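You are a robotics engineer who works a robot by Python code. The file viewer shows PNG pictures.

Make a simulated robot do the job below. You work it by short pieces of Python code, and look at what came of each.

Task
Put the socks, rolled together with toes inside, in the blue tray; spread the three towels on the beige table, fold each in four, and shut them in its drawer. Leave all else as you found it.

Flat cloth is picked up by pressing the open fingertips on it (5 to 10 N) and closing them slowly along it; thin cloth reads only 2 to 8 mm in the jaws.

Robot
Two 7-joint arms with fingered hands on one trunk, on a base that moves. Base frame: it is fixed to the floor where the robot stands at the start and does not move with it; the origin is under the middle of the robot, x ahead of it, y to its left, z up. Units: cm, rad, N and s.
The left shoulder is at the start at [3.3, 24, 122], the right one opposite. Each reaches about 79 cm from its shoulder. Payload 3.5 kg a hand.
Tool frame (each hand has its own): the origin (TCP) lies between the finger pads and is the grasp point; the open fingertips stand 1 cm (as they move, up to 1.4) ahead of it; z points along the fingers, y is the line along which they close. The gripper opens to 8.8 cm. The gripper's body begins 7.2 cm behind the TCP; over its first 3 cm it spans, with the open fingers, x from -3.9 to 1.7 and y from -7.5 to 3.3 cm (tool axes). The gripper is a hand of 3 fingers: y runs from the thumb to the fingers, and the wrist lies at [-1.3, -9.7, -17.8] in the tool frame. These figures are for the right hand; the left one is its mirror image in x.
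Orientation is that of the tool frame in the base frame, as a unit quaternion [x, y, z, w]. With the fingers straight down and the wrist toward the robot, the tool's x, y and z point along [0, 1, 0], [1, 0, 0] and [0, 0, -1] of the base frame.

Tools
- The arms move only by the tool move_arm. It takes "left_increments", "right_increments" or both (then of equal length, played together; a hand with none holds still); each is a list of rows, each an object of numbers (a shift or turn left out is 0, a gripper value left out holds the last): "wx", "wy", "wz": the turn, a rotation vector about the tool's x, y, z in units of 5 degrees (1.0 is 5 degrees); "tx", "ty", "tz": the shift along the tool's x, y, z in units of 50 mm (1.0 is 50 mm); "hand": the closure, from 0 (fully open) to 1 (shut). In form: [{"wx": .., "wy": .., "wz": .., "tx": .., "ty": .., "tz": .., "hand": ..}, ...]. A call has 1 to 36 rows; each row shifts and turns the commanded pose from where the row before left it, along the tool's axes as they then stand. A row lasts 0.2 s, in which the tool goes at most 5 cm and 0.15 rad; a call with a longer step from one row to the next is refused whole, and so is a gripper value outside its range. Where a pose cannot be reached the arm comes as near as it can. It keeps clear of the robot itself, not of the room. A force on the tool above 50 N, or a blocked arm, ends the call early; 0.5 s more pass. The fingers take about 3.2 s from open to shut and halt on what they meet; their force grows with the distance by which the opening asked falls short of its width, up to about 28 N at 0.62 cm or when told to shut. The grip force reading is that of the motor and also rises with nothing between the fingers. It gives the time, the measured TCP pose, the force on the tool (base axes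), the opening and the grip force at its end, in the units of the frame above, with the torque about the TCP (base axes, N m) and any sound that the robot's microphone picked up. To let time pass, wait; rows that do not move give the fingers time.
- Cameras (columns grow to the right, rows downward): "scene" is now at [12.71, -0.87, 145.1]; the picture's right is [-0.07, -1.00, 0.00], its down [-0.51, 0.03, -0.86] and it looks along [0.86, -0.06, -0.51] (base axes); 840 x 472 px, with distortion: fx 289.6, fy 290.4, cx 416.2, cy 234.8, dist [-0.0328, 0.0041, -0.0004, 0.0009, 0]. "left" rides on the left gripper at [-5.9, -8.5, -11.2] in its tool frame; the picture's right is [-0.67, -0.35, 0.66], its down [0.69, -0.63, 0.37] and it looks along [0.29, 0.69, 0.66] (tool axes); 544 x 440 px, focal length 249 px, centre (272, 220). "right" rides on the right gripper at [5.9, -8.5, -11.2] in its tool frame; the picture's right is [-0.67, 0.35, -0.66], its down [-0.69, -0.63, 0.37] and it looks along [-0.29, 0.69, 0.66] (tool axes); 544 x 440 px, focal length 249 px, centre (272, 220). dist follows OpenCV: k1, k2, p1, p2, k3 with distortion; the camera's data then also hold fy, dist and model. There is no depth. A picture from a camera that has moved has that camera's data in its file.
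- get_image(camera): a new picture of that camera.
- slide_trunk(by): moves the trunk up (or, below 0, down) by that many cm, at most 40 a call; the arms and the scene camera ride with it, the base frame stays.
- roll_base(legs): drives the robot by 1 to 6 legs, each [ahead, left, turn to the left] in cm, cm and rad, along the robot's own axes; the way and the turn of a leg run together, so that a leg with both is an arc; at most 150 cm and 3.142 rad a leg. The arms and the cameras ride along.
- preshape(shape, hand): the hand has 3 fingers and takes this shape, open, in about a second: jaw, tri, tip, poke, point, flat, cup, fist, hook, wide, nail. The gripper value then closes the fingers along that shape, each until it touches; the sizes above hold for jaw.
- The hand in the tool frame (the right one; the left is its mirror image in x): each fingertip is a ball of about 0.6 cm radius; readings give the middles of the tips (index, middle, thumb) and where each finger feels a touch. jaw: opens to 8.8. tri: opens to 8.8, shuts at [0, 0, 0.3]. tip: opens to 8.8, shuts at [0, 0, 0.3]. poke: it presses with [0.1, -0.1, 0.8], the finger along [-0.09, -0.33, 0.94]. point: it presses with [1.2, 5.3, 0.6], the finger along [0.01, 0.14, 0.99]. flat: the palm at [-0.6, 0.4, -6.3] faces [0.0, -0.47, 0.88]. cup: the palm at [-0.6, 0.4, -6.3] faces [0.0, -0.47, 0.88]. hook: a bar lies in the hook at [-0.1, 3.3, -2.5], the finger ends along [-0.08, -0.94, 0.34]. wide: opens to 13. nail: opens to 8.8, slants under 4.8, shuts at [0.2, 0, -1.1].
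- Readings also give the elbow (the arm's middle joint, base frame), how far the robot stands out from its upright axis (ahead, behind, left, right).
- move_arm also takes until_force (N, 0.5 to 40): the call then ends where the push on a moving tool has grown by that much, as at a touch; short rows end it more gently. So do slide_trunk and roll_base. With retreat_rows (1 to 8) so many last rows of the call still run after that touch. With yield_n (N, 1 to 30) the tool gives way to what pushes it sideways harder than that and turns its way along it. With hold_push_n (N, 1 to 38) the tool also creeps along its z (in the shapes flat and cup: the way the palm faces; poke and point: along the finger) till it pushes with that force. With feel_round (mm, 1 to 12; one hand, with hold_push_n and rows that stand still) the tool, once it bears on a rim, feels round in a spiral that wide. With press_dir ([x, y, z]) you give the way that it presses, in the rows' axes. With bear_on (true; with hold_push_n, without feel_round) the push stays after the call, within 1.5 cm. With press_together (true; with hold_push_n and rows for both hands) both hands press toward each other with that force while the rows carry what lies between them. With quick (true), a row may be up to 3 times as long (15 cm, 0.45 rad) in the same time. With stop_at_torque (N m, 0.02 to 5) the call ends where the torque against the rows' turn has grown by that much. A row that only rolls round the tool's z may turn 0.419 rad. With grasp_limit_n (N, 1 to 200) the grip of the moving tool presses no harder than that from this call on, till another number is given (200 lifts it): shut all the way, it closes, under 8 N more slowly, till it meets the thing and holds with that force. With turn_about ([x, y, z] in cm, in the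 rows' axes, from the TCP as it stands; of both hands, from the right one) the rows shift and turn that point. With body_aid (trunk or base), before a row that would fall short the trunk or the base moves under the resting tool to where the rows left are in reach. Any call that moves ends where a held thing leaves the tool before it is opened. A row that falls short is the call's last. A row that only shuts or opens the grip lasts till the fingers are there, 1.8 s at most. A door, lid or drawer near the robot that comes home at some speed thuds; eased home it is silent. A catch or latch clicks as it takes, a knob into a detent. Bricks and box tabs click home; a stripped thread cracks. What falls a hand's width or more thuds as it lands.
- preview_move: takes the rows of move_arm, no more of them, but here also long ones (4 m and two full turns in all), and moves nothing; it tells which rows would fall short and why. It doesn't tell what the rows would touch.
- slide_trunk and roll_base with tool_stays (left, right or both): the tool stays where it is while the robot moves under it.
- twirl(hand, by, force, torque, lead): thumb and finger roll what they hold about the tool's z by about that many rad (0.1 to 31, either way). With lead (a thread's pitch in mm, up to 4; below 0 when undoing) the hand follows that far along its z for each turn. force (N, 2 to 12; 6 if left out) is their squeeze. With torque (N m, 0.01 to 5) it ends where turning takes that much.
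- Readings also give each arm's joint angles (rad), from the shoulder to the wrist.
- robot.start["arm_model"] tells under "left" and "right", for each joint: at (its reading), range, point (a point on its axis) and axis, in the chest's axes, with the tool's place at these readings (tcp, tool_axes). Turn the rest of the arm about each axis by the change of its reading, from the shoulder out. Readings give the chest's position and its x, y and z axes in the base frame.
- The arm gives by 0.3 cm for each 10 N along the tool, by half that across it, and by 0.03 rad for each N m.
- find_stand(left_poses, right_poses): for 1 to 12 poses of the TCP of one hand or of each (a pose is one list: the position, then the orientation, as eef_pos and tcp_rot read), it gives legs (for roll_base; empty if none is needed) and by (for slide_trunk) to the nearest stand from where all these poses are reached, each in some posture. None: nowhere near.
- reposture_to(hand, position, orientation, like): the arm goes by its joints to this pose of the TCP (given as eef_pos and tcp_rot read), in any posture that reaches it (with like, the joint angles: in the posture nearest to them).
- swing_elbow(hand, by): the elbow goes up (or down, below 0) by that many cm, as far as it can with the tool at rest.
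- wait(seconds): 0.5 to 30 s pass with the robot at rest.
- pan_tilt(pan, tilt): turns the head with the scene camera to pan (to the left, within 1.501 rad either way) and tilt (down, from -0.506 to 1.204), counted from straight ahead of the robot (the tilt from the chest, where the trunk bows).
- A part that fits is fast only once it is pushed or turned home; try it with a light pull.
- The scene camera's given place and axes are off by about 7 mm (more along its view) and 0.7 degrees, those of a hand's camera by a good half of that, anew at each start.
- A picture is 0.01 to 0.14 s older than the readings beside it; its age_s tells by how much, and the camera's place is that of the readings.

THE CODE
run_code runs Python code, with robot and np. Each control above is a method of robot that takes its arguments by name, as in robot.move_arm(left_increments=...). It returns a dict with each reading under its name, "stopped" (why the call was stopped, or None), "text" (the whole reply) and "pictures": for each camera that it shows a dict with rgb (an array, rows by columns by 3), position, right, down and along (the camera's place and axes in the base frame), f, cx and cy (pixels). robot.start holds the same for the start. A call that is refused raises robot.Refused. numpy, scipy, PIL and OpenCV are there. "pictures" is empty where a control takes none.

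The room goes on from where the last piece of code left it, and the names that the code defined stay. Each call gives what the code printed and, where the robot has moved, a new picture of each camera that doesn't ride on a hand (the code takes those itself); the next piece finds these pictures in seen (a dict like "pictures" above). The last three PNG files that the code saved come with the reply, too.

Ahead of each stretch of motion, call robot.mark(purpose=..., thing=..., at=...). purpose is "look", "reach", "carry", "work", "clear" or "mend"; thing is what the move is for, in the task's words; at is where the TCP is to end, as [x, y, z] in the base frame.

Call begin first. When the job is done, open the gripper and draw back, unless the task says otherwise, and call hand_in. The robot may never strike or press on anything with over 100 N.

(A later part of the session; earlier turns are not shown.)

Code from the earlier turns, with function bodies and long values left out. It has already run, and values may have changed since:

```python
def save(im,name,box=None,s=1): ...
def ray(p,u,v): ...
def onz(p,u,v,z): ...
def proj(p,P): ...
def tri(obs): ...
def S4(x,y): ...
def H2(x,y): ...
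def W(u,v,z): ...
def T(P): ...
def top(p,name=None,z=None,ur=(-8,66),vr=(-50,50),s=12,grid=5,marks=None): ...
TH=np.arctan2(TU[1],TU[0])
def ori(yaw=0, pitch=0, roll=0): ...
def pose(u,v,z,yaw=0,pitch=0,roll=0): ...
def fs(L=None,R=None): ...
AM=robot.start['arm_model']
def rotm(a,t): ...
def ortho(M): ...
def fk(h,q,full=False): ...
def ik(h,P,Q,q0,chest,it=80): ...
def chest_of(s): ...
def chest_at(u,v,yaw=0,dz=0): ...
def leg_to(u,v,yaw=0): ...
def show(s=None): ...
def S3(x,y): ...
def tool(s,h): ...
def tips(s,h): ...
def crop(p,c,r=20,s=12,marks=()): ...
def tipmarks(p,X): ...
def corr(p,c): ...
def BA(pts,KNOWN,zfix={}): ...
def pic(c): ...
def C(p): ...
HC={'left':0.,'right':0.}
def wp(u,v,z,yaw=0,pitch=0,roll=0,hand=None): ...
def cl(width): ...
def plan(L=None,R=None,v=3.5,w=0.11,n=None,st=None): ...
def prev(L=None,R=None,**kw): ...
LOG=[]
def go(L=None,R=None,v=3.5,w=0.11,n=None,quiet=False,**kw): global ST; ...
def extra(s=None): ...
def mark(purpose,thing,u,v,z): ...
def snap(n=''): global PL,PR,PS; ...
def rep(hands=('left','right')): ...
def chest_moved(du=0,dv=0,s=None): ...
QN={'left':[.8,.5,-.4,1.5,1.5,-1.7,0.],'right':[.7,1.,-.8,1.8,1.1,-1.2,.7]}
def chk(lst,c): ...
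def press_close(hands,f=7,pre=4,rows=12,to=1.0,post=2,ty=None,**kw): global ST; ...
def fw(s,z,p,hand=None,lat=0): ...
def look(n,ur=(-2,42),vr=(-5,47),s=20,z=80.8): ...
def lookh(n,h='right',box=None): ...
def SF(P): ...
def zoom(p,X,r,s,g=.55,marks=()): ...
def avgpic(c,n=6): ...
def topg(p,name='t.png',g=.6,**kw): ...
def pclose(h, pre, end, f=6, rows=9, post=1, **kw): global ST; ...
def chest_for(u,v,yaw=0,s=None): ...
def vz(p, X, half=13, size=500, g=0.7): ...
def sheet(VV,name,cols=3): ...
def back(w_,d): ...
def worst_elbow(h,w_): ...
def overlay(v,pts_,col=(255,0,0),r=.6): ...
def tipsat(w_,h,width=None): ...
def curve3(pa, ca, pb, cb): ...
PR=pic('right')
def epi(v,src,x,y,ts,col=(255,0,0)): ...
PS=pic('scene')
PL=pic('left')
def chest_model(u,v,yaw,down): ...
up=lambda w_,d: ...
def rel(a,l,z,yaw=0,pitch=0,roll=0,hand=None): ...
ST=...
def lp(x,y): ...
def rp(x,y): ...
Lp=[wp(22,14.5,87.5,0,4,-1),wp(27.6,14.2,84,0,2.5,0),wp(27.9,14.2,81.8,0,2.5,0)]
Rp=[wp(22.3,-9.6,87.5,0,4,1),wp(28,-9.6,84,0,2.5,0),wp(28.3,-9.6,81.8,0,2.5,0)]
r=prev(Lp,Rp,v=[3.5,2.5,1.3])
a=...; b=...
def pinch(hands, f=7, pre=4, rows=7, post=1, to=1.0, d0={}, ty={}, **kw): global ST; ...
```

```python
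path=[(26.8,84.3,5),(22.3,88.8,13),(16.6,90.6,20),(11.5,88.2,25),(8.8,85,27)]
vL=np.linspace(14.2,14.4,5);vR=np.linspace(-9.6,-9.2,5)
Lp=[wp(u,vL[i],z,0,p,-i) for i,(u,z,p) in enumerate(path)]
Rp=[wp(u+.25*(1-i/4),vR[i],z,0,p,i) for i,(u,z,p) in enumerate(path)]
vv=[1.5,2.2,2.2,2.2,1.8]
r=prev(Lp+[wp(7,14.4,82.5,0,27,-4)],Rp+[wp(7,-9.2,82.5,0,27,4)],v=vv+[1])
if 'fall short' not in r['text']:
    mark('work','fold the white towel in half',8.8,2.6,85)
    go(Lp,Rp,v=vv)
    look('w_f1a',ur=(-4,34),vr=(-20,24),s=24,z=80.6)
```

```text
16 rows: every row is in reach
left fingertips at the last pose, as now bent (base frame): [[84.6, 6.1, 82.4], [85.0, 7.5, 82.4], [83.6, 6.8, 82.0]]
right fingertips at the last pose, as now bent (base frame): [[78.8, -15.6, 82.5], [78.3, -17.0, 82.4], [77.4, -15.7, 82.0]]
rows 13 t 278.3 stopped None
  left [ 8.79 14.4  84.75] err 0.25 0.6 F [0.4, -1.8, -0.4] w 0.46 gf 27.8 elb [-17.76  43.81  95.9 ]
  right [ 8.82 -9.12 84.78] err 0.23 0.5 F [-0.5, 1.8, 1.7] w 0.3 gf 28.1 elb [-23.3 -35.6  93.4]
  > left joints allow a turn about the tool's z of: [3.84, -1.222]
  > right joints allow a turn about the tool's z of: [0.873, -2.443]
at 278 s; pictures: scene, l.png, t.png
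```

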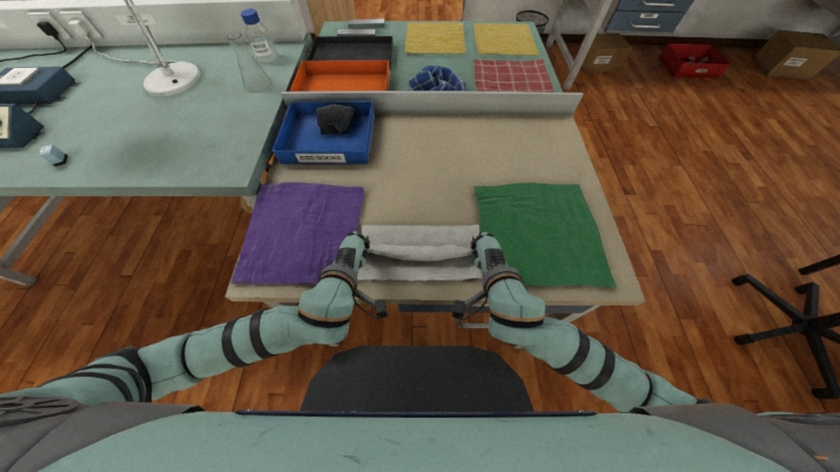

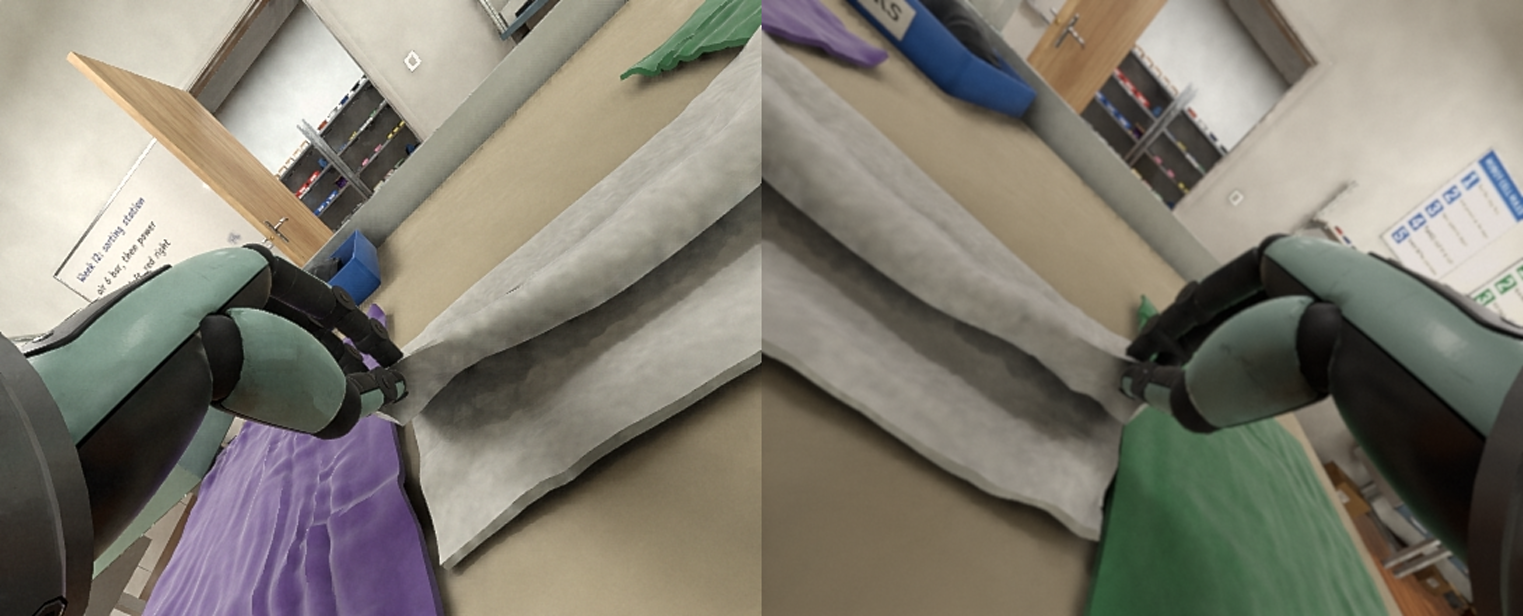

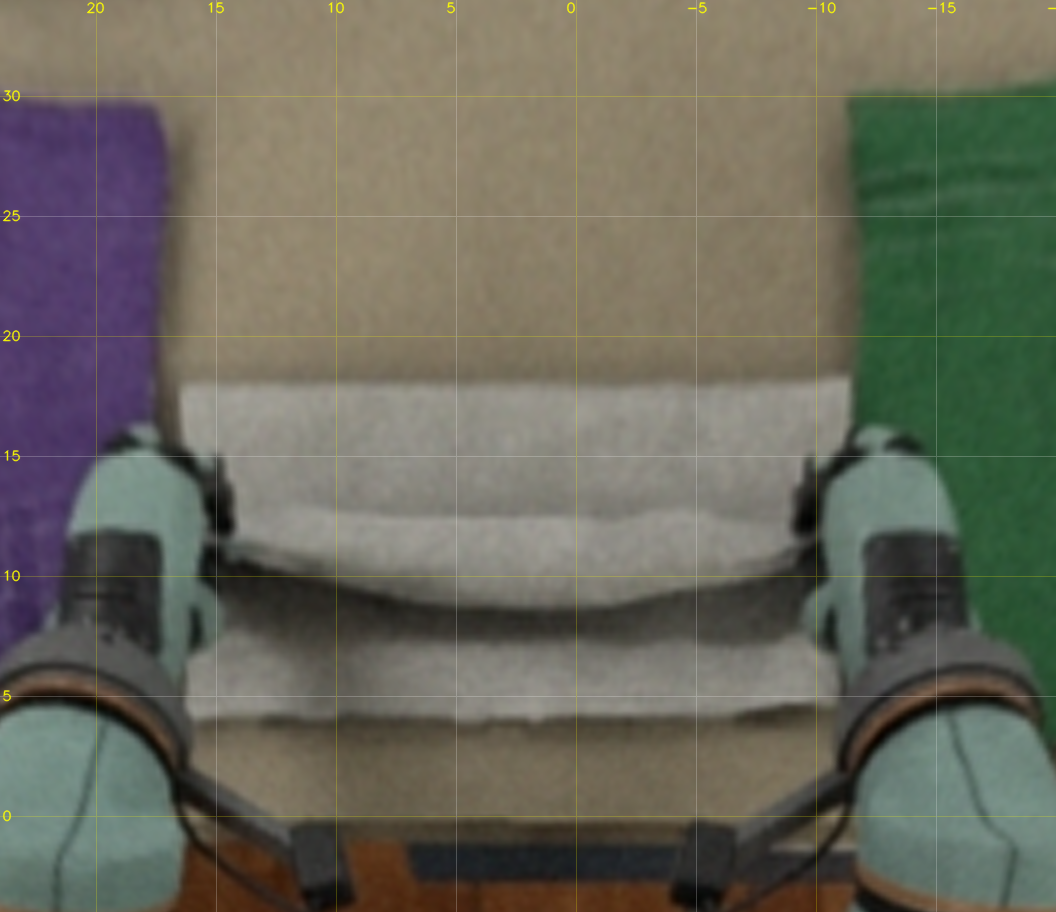

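```python
A=avgpic('left');B=avgpic('right');C=avgpic('scene')
VV=[vz(A,W(8.5,8,83.5),half=9,size=700,g=1),vz(B,W(8.5,-3,83.5),half=9,size=700,g=1)]
sheet(VV,'h.png',cols=2)
save(C['rgb'][205:300,340:505],'s.png',s=8)
```

```text
at 278 s; pictures: h.png, s.png
```

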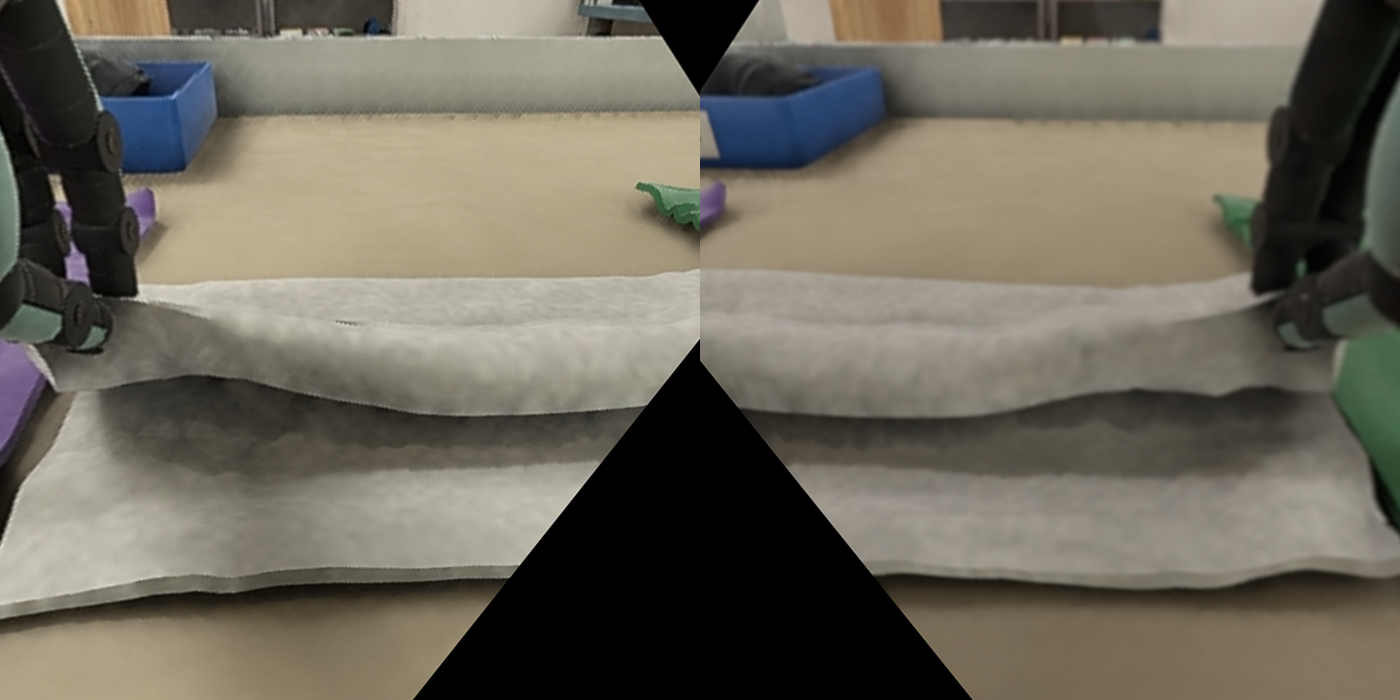

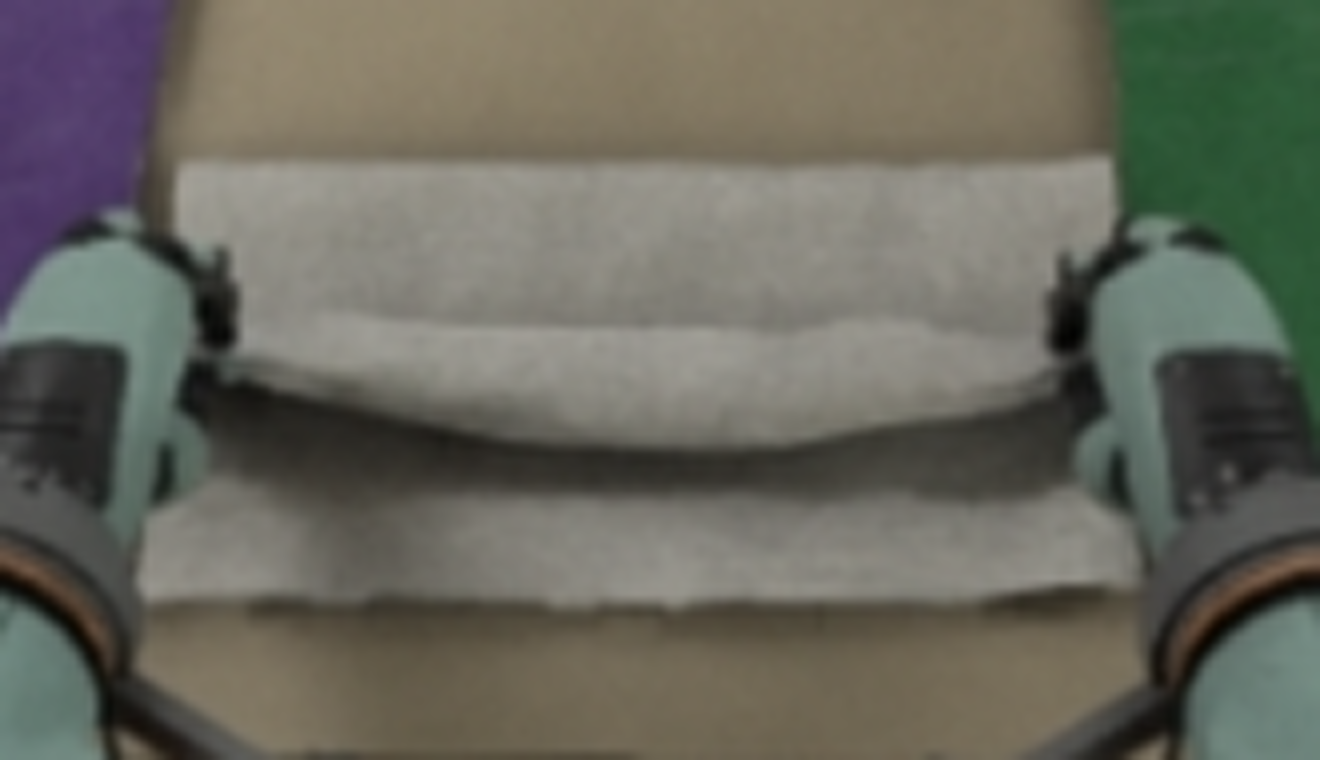

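```python
def pairs(path,vl,vr,roll=4):
    L=[wp(u,vl,z,0,p,-roll,hand=g) for (u,z,p,g) in path];R=[wp(u,vr,z,0,p,roll,hand=g) for (u,z,p,g) in path]
    return L,R
Lp,Rp=pairs([(7.7,83.1,28,None),(7.4,83.5,28,cl(2.6)),(5.2,86.5,22,cl(3.6)),(5.5,90,12,cl(4))],14.4,-9.15)
vv=[1.2,1,1.8,2.5]
r=prev(Lp,Rp,v=vv)
if 'fall short' not in r['text']:
    mark('clear','white towel',5.5,2.6,90)
    go(Lp,Rp,v=vv)
    look('w_f1b',ur=(-4,34),vr=(-20,24),s=24,z=80.9)
```

```text
10 rows: every row is in reach
left fingertips at the last pose, as now bent (base frame): [[83.2, 6.4, 89.9], [83.4, 8.1, 90.0], [82.1, 7.2, 89.8]]
right fingertips at the last pose, as now bent (base frame): [[77.3, -15.2, 89.8], [76.9, -16.5, 89.8], [76.0, -15.3, 89.8]]
rows 10 t 281.0 stopped None
  left [ 5.42 14.41 90.04] err 0.09 0.3 F [0.4, -0.9, -0.7] w 3.99 gf 0.1 elb [-18.03  41.35  94.2 ]
  right [ 5.46 -9.2  90.02] err 0.07 0.3 F [-0.9, 1.4, 0.9] w 3.91 gf 0.1 elb [-23.23 -31.64  91.6 ]
  > left joints allow a turn about the tool's z of: [6.283, -0.873]
  > right joints allow a turn about the tool's z of: [0.698, -6.283]
at 281 s; pictures: scene, l.png, t.png
```

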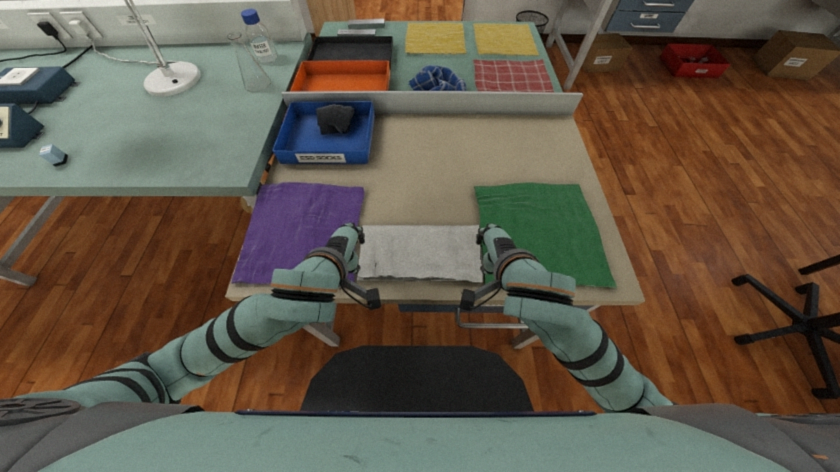

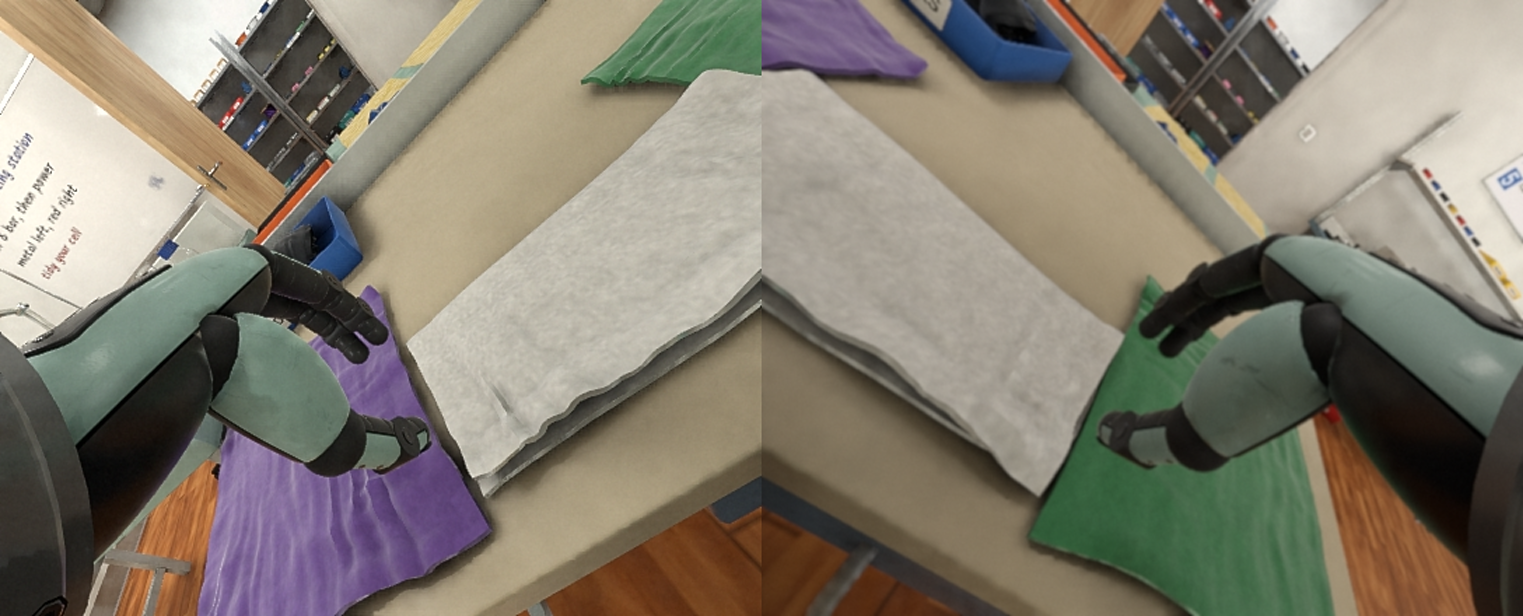

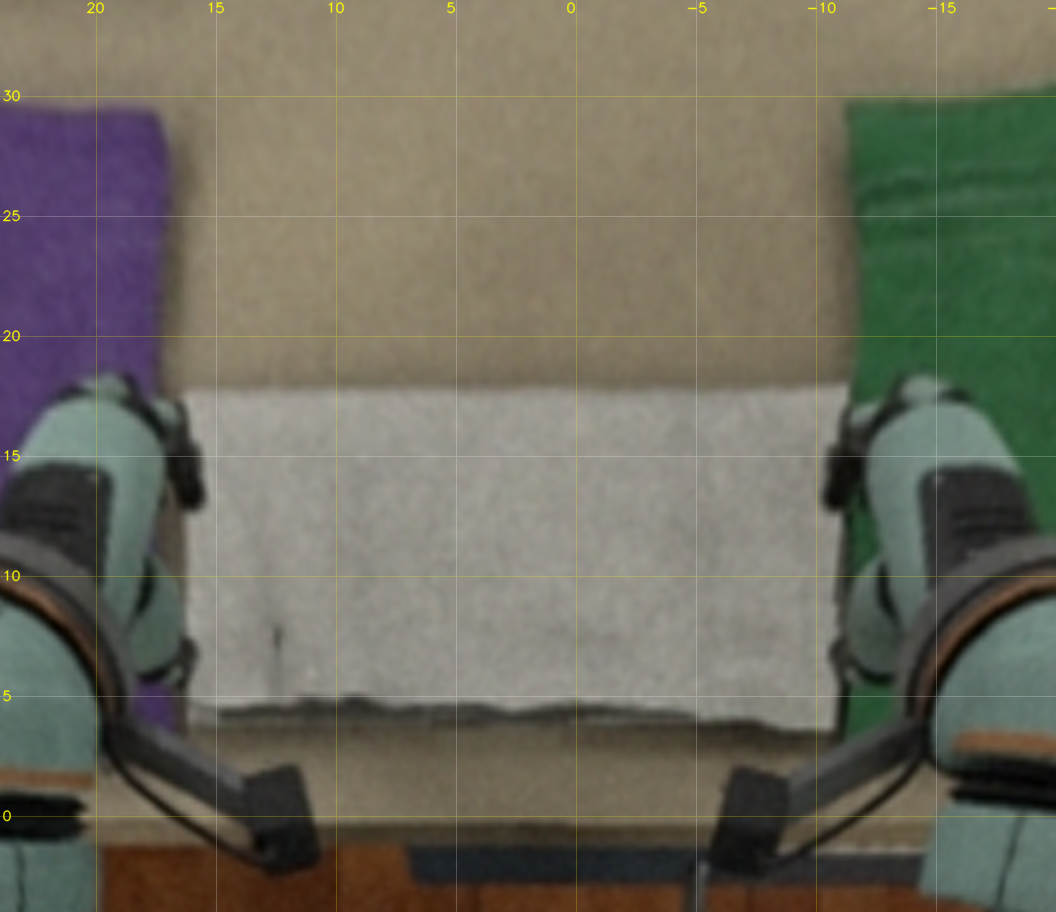

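```python
print(QN)
c=chest_for(-30,29.5,0)
chk([('right',(10.3,12.8,81.5,90,2.5,0)),('right',(10.3,3,90,90,20,0)),('right',(10.3,-7,83,90,28,0)),
     ('right',(10,40.6,81.5,90,2.5,0)),('right',(10,30,90,90,20,0)),('right',(10,21,83,90,28,0)),
     ('right',(27,19.2,81,0,2.5,0)),('left',(27.5,42.2,81,0,2.5,0)),('right',(6.8,19.2,83,0,28,4)),('left',(6.8,42.2,83,0,28,-4))],c)
print(np.round(AM['right']['range'],2))
print(leg_to(-30,29.5,0))
```

```text
{'left': [0.8, 0.5, -0.4, 1.5, 1.5, -1.7, 0.0], 'right': [0.7, 1.0, -0.8, 1.8, 1.1, -1.2, 0.7]}
right (10.3, 12.8, 81.5, 90, 2.5, 0) [ 0.7   0.98 -0.98  1.72  1.96 -1.04 -0.75] ok 0.0 elb [ -9.21 -15.84 106.76]
right (10.3, 3, 90, 90, 20, 0) [ 0.48  1.19 -0.61  1.62  2.62 -1.34 -1.13] ok 0.0 elb [-15.21 -20.54 109.65]
right (10.3, -7, 83, 90, 28, 0) [ 0.42  0.95 -0.38  1.    2.81 -1.93 -1.28] ok 0.0 elb [-14.65 -17.14 103.8 ]
right (10, 40.6, 81.5, 90, 2.5, 0) [ 0.98  0.28 -1.16  1.4   1.49 -1.01 -0.2 ] ok 0.0 elb [ -0.69   4.29 102.54]
right (10, 30, 90, 90, 20, 0) [ 0.84  0.73 -0.99  1.8   1.86 -0.86 -0.54] ok 0.0 elb [ -4.28  -9.31 104.66]
right (10, 21, 83, 90, 28, 0) [ 0.56  0.8  -0.84  1.6   2.31 -0.97 -1.17] ok 0.0 elb [-10.83 -12.78 101.39]
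right (27, 19.2, 81, 0, 2.5, 0) [ 0.79  0.44 -0.84  1.4   0.64 -1.34  1.35] ok 0.0 elb [ -3.99  -2.06 100.28]
left (27.5, 42.2, 81, 0, 2.5, 0) [ 0.6   0.2  -0.38  1.4   0.43 -1.39  0.94] ok 0.0 elb [-8.32 56.59 95.18]
right (6.8, 19.2, 83, 0, 28, 4) [ 0.05  0.53 -0.89  2.17 -0.34 -1.3   1.58] ok 0.0 elb [-25.66  -7.38  92.7 ]
left (6.8, 42.2, 83, 0, 28, -4) [-0.36  0.05 -0.45  2.18 -0.28 -0.78  0.67] ok 0.0 elb [-37.21  53.7   91.49]
[[-1.15  2.97]
 [-0.4   2.57]
 [-2.57  2.57]
 [ 0.03  2.51]
 [-2.86  2.86]
 [-2.86  2.86]
 [-3.    3.  ]]
[-0.7725836764701736, 26.71584931681312, -0.012453883761462836]
at 281 s; pictures: none, as the robot has not moved
```

```python
mark('reach','white towel',5.5,17.5,90)
ST=robot.roll_base(legs=[leg_to(-30,29.5,0)]);LOG.append(ST)
print(ST['stopped'],T([*ST['robot x, y, heading'][:2],0]),np.degrees(ST['robot x, y, heading'][2]-TH));rep()
look('w_f2a',ur=(-4,36),vr=(-16,48),s=18,z=80.9)
a=top(PR,z=81,ur=(0,22),vr=(-2,22),s=30,grid=2)
save(a,'h.png')
```

```text
None [-30.35  29.99   0.  ] 0.19789296246058963
t 283.3 stopped None
  left [ 4.59 41.37 89.96] F [-0.3, -1.1, -1.4] w 3.99 gf 0.1 tips [[-0.51, 2.61, 0.27], [0.9, 2.56, 0.3], [-0.1, -2.56, 0.2]]
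  right [ 4.53 17.79 90.  ] F [-0.8, 0.1, 2.7] w 3.91 gf 0.0 tips [[0.51, 2.58, 0.29], [-0.87, 2.59, 0.29], [-0.03, -2.58, 0.16]]
at 283 s; pictures: scene, l.png, t.png, h.png
```

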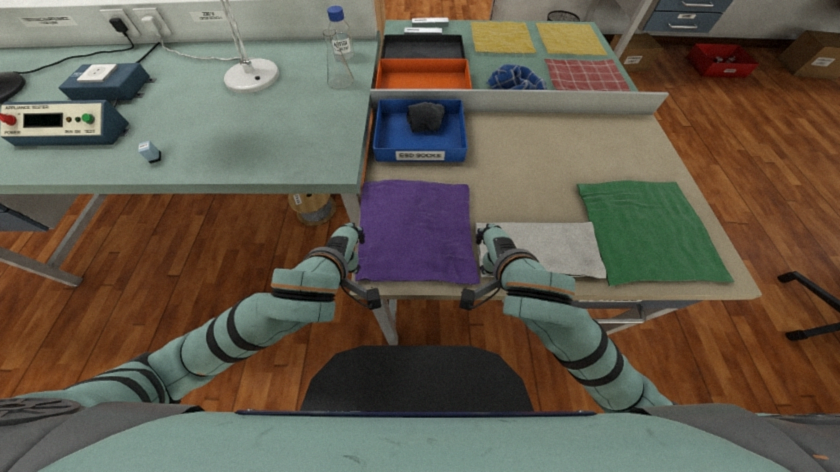

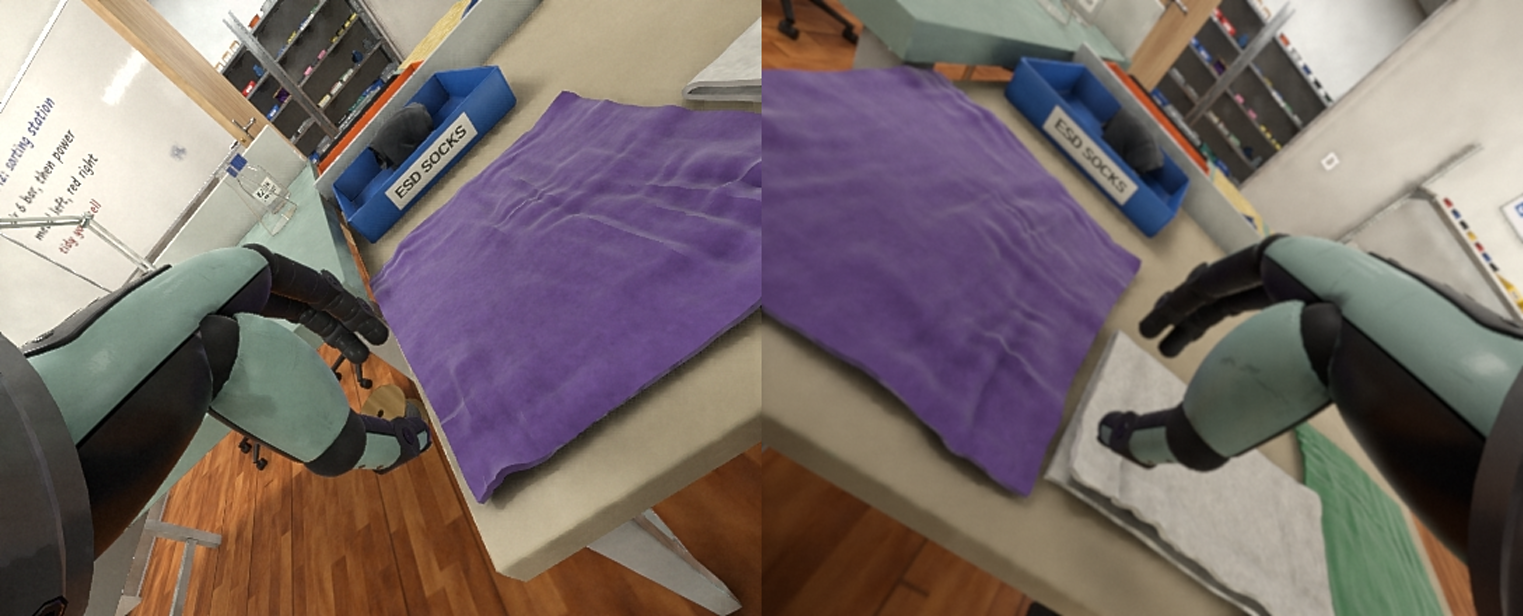

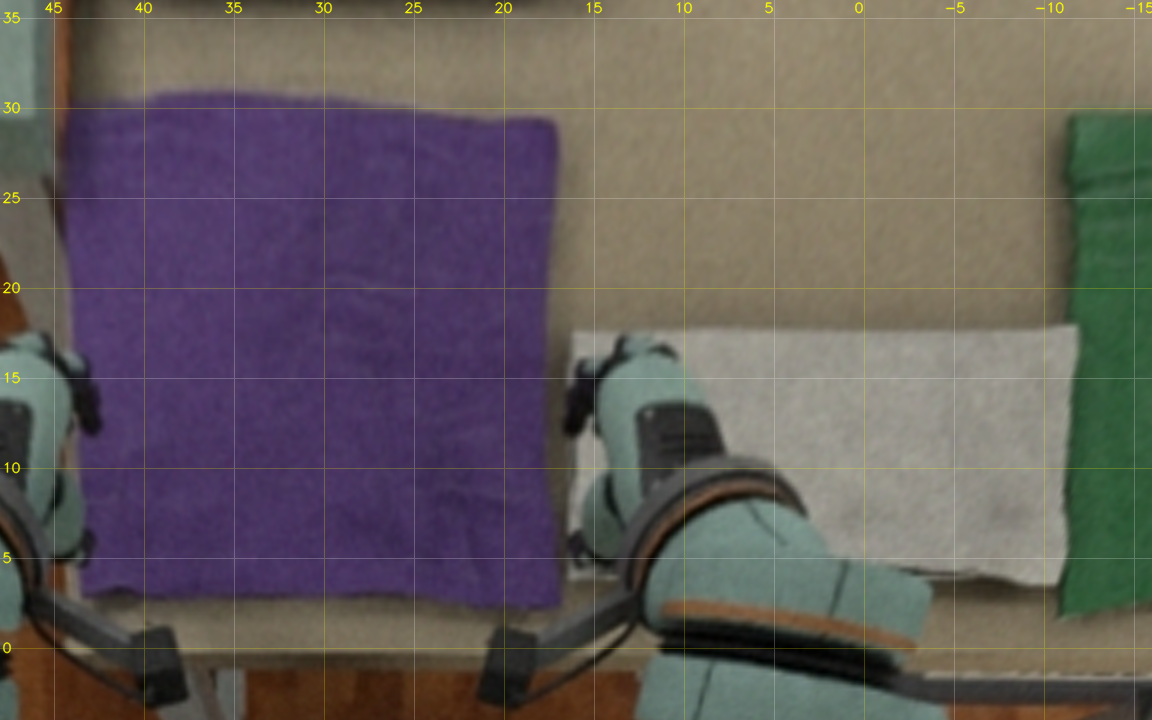

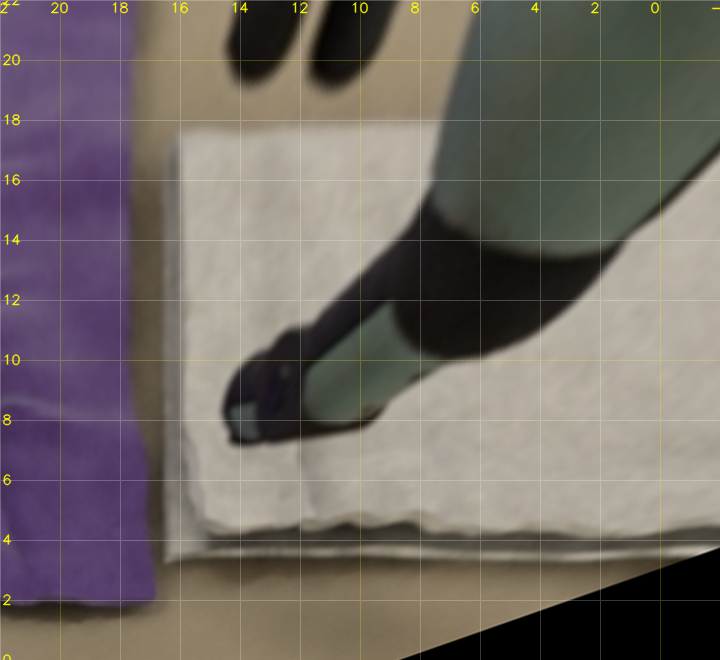

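```python
Rp=[wp(8.5,15,89,45,6,0),wp(10.2,12.8,85.3,85,3,0),wp(10.2,12.6,82.3,90,2.5,0)]
r=prev(R=Rp,v=[3,3,1.3],w=.13)
if 'fall short' not in r['text']:
    mark('reach','white towel',10.2,12.6,82.3)
    go(R=Rp,v=[3,3,1.3],w=.13)
    snap('w_f2b')
    tp=[T(x) for x in tips(ST,'right')];print(tp,ST['right_joint angles'])
    save(np.hstack([PL['rgb'],PR['rgb']]),'l.png',s=1.4)
    save(top(PR,z=80.9,ur=(0,22),vr=(2,22),s=30,grid=2,marks=tp),'h.png')
```

```text
16 rows: every row is in reach
right fingertips at the last pose, as now bent (base frame): [[86.7, 6.8, 82.1], [88.0, 6.4, 82.1], [85.8, 1.7, 82.0]]
rows 16 t 286.8 stopped None
  right [10.18 12.45 82.31] err 0.15 0.4 F [-1.4, 0.2, 1.0] w 3.91 gf 0.1 elb [-11.42 -15.18 103.4 ]
  > right joints allow a turn about the tool's z of: [2.618, -3.665]
[array([ 9.66, 15.04, 82.15]), array([11.04, 15.05, 82.14]), array([10.21,  9.88, 82.03])] [0.541, 0.911, -0.719, 1.751, 1.906, -1.265, -0.66]
at 287 s; pictures: scene, l.png, h.png
```

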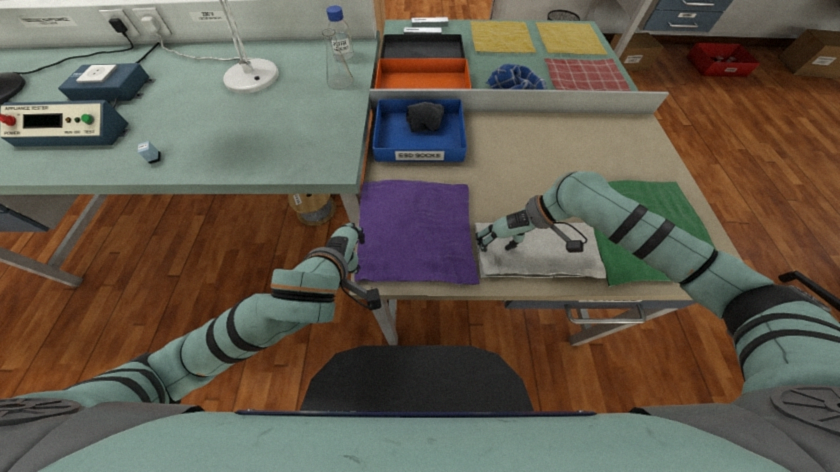

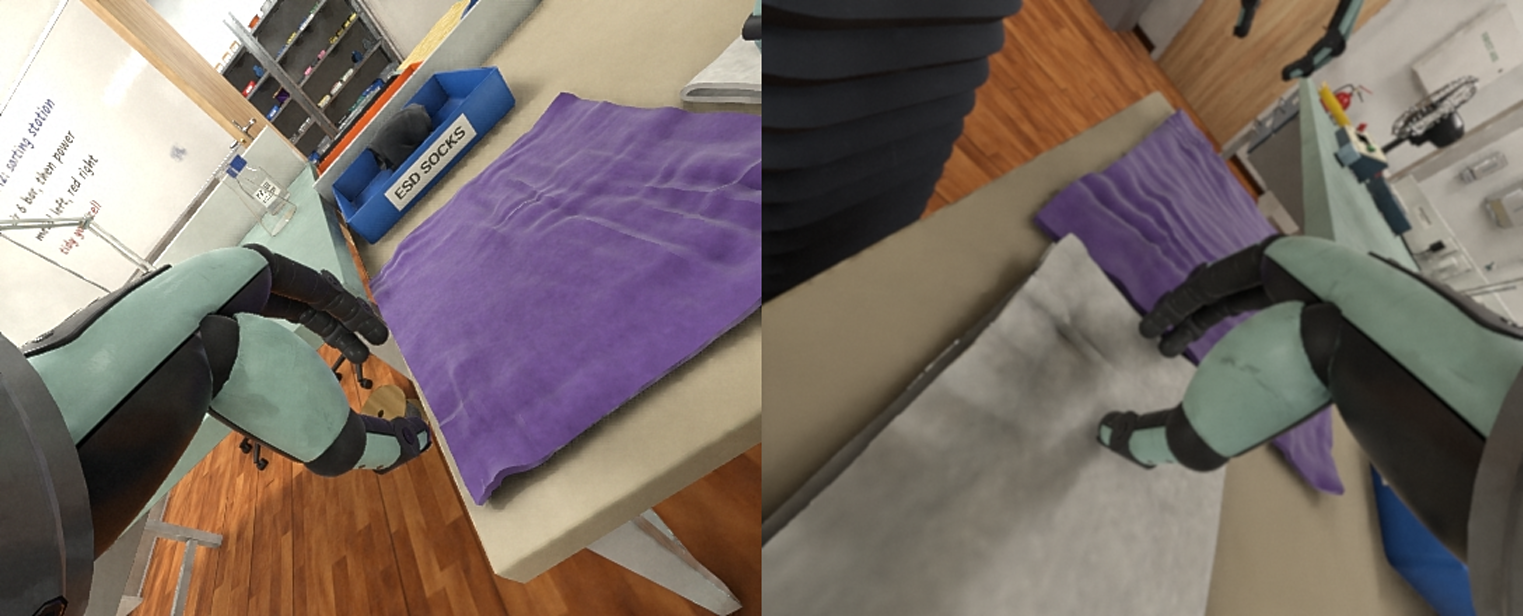

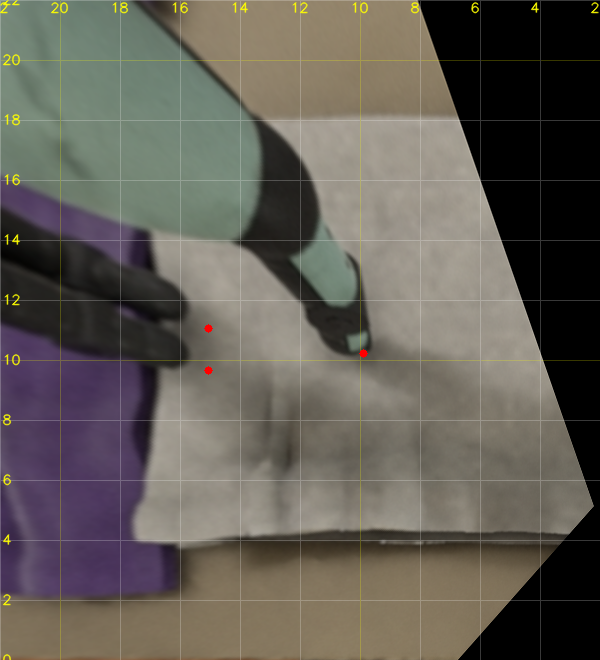

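```python
mark('reach','white towel',10.2,12.6,81.3)
pinch(['right'],f=8,pre=5,rows=9,d0={'right':(0,.15)})
snap('w_f2c')
X=W(10,13,81.5)
sheet([vz(PR,X,half=9,size=500,g=.9),vz(PL,X,half=9,size=500,g=.9),vz(PS,X,half=9,size=500,g=.9)],'h.png')
```

```text
t 292.6 stopped None
  right [10.24 12.69 81.43] F [-0.3, 0.3, 7.5] w 0.8 gf 27.8 tips [[0.47, 1.08, 0.33], [-0.9, 0.97, 0.15], [0.12, -0.54, 0.06]]
  > right joints allow a turn about the tool's z of: [2.618, -3.665]
at 293 s; pictures: scene, h.png
```

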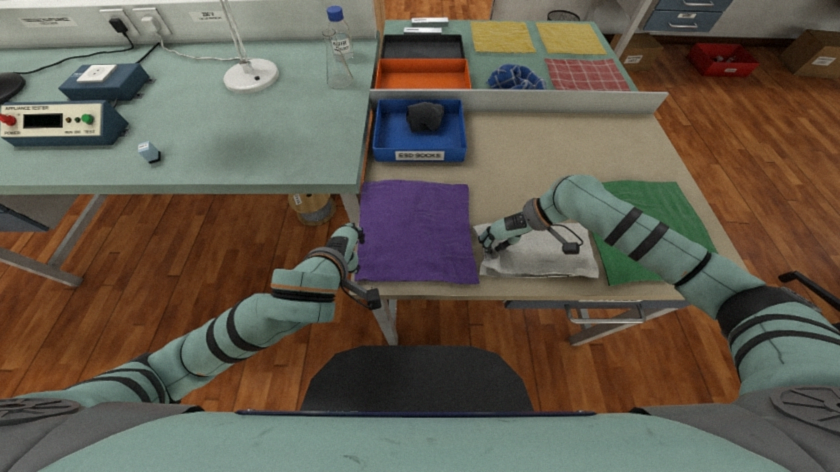

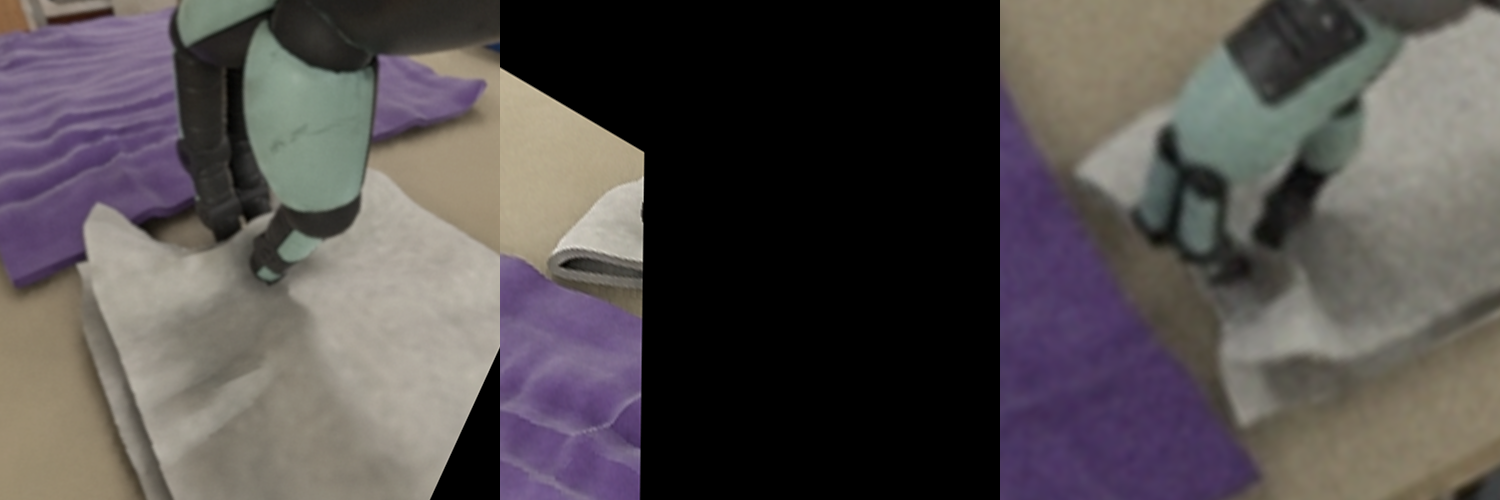

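```python
top(PS,'t.png',z=80.9,ur=(-2,24),vr=(-16,22),s=24,grid=2)
Rp=[wp(10.25,11.9,84.3,90,5,0),wp(10.25,9.3,87.3,90,10,0)]
r=prev(R=Rp,v=[1.3,2])
if 'fall short' not in r['text']:
    mark('work','fold the white towel in four',10.25,9.3,87.3)
    go(R=Rp,v=[1.3,2])
    snap('w_f2d')
    X=W(10,10,84)
    sheet([vz(PR,X,half=10,size=500,g=.9),vz(PL,X,half=10,size=500,g=.9),vz(PS,X,half=12,size=500,g=.9)],'h.png')
```

```text
5 rows: every row is in reach
right fingertips at the last pose, as now bent (base frame): [[85.3, 2.3, 86.9], [86.7, 1.9, 87.1], [85.4, 0.6, 86.9]]
rows 5 t 294.2 stopped None
  right [10.21  9.25 87.12] err 0.19 0.5 F [-2.0, -0.2, 0.3] w 0.57 gf 28.3 elb [-13.28 -17.86 105.8 ]
  > right joints allow a turn about the tool's z of: [2.793, -3.491]
at 295 s; pictures: scene, t.png, h.png
```

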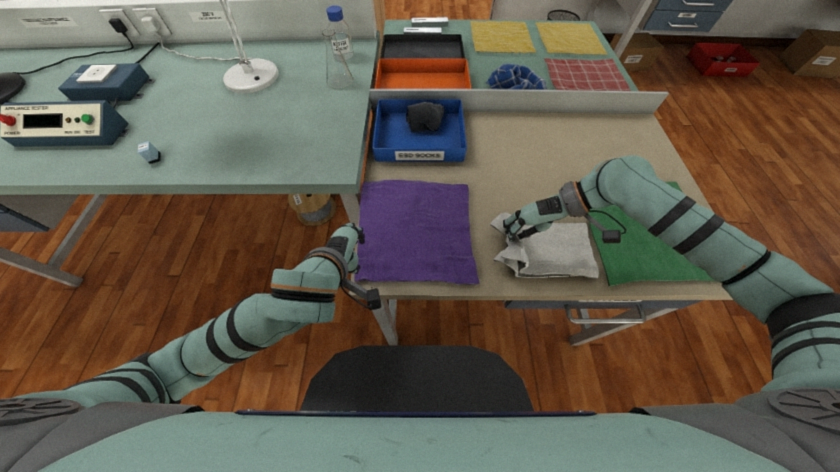

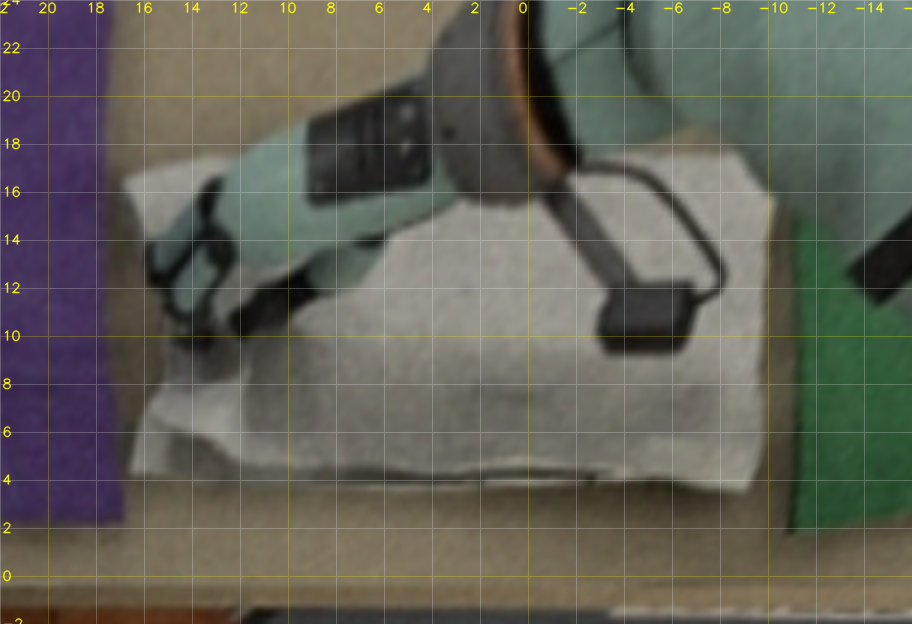

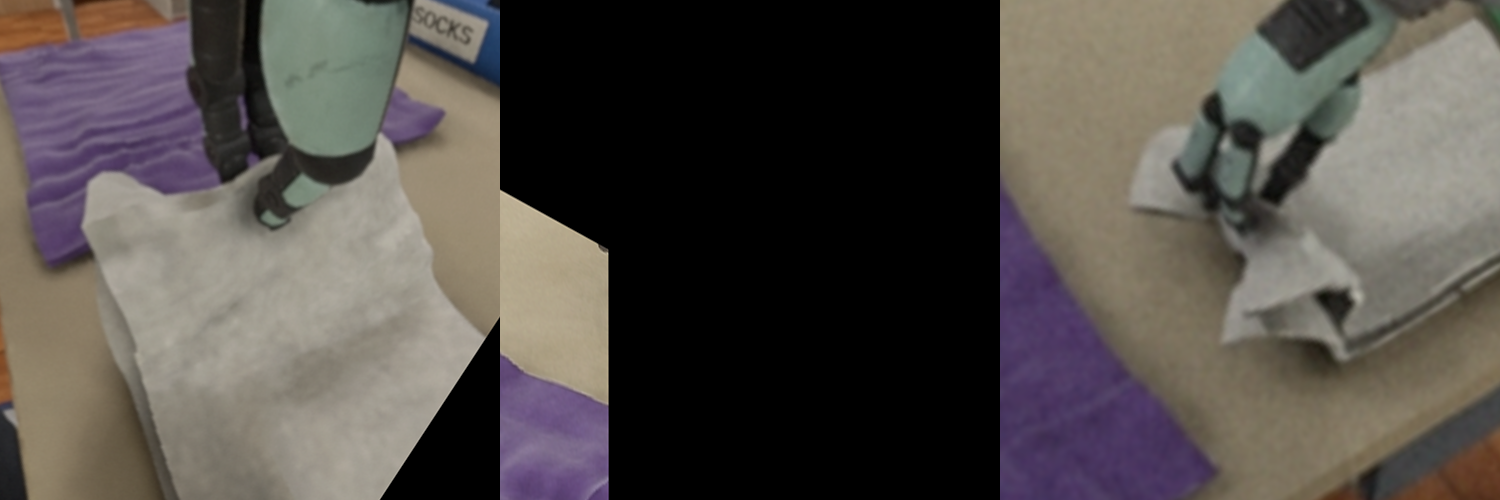

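```python
B=avgpic('right');C=avgpic('scene',10)
X=W(8,9,84)
VV=[vz(B,X,half=9,size=700,g=1),vz(C,X,half=11,size=700,g=1)]
sheet(VV,'h.png',cols=2)
top(C,'t.png',z=80.9,ur=(-2,24),vr=(-16,22),s=24,grid=2)
```

```text
at 295 s; pictures: h.png, t.png
```

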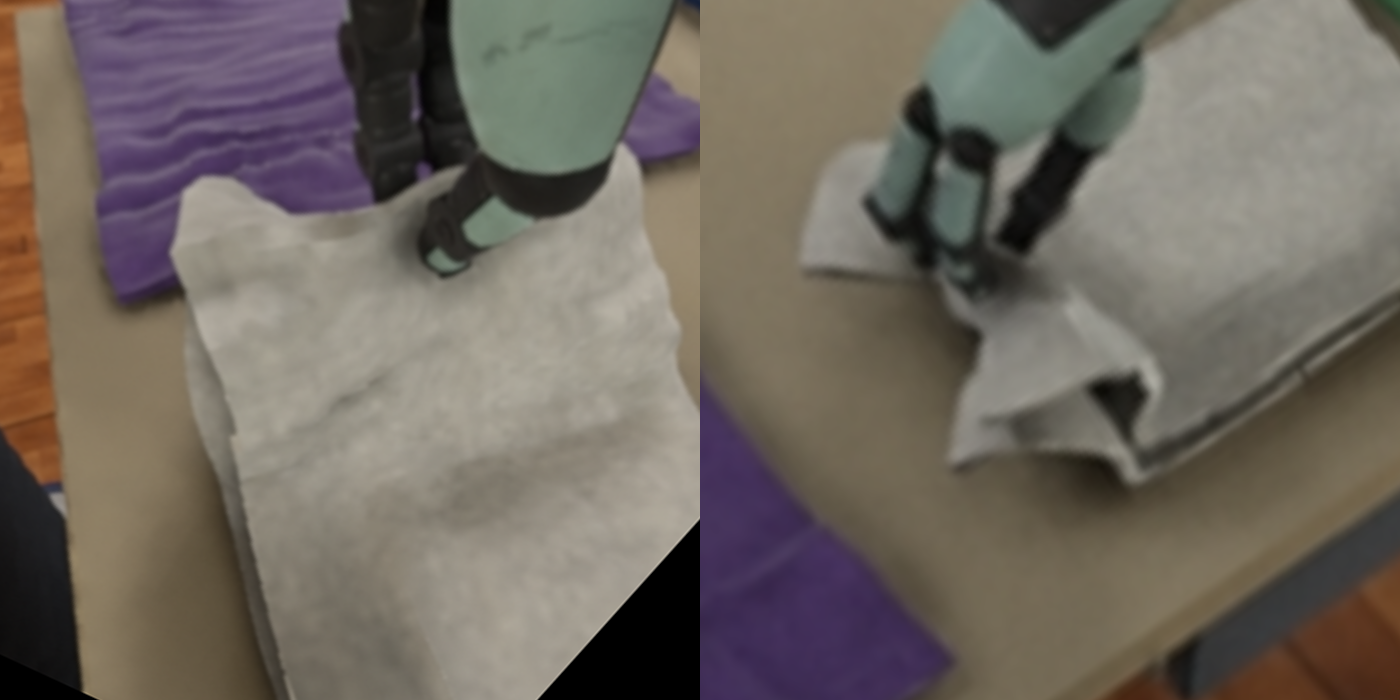

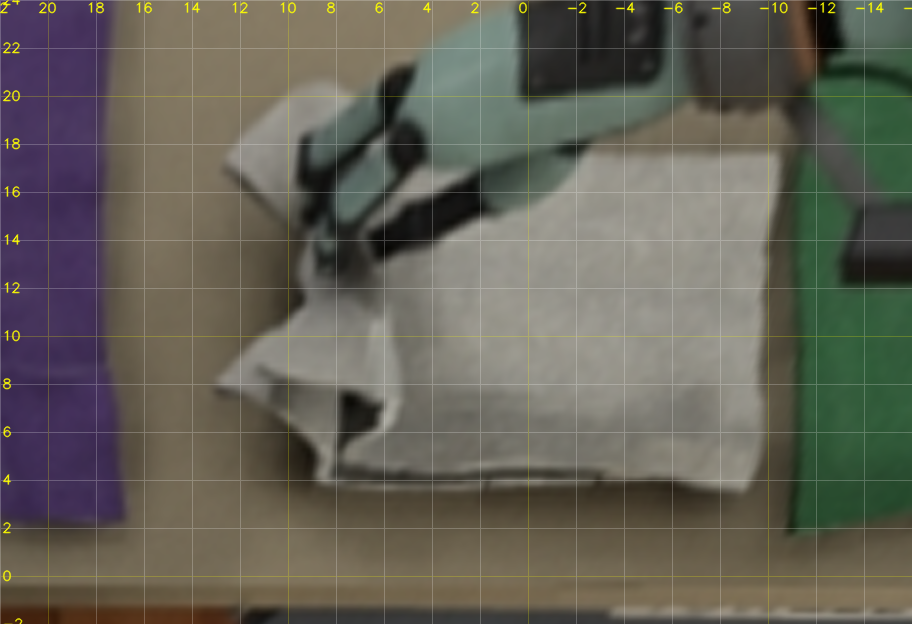

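```python
Rp=[wp(10.3,4.2,90.3,90,19,0),wp(10.3,-1.5,88.6,90,27,0),wp(10.3,-4.7,84.6,90,30,0)]
r=prev(R=Rp,v=[2.2,2.2,1.8])
if 'fall short' not in r['text']:
    mark('work','fold the white towel in four',10.3,-4.7,84.6)
    go(R=Rp,v=[2.2,2.2,1.8])
    snap('w_f2e');C=avgpic('scene',8)
    X=W(9,-3,83)
    sheet([vz(PR,X,half=10,size=700,g=1),vz(C,X,half=13,size=700,g=1)],'h.png',cols=2)
    top(C,'t.png',z=80.9,ur=(-2,24),vr=(-20,14),s=24,grid=2)
```

```text
9 rows: every row is in reach
right fingertips at the last pose, as now bent (base frame): [[81.9, -11.2, 84.8], [83.3, -11.8, 84.7], [82.0, -12.7, 84.2]]
rows 9 t 297.6 stopped None
  right [10.26 -4.58 84.51] err 0.16 0.4 F [-5.1, 1.5, 0.0] w 0.34 gf 28.1 elb [-16.1  -16.66 102.2 ]
  > right joints allow a turn about the tool's z of: [1.396, -0.524]
at 298 s; pictures: scene, h.png, t.png
```

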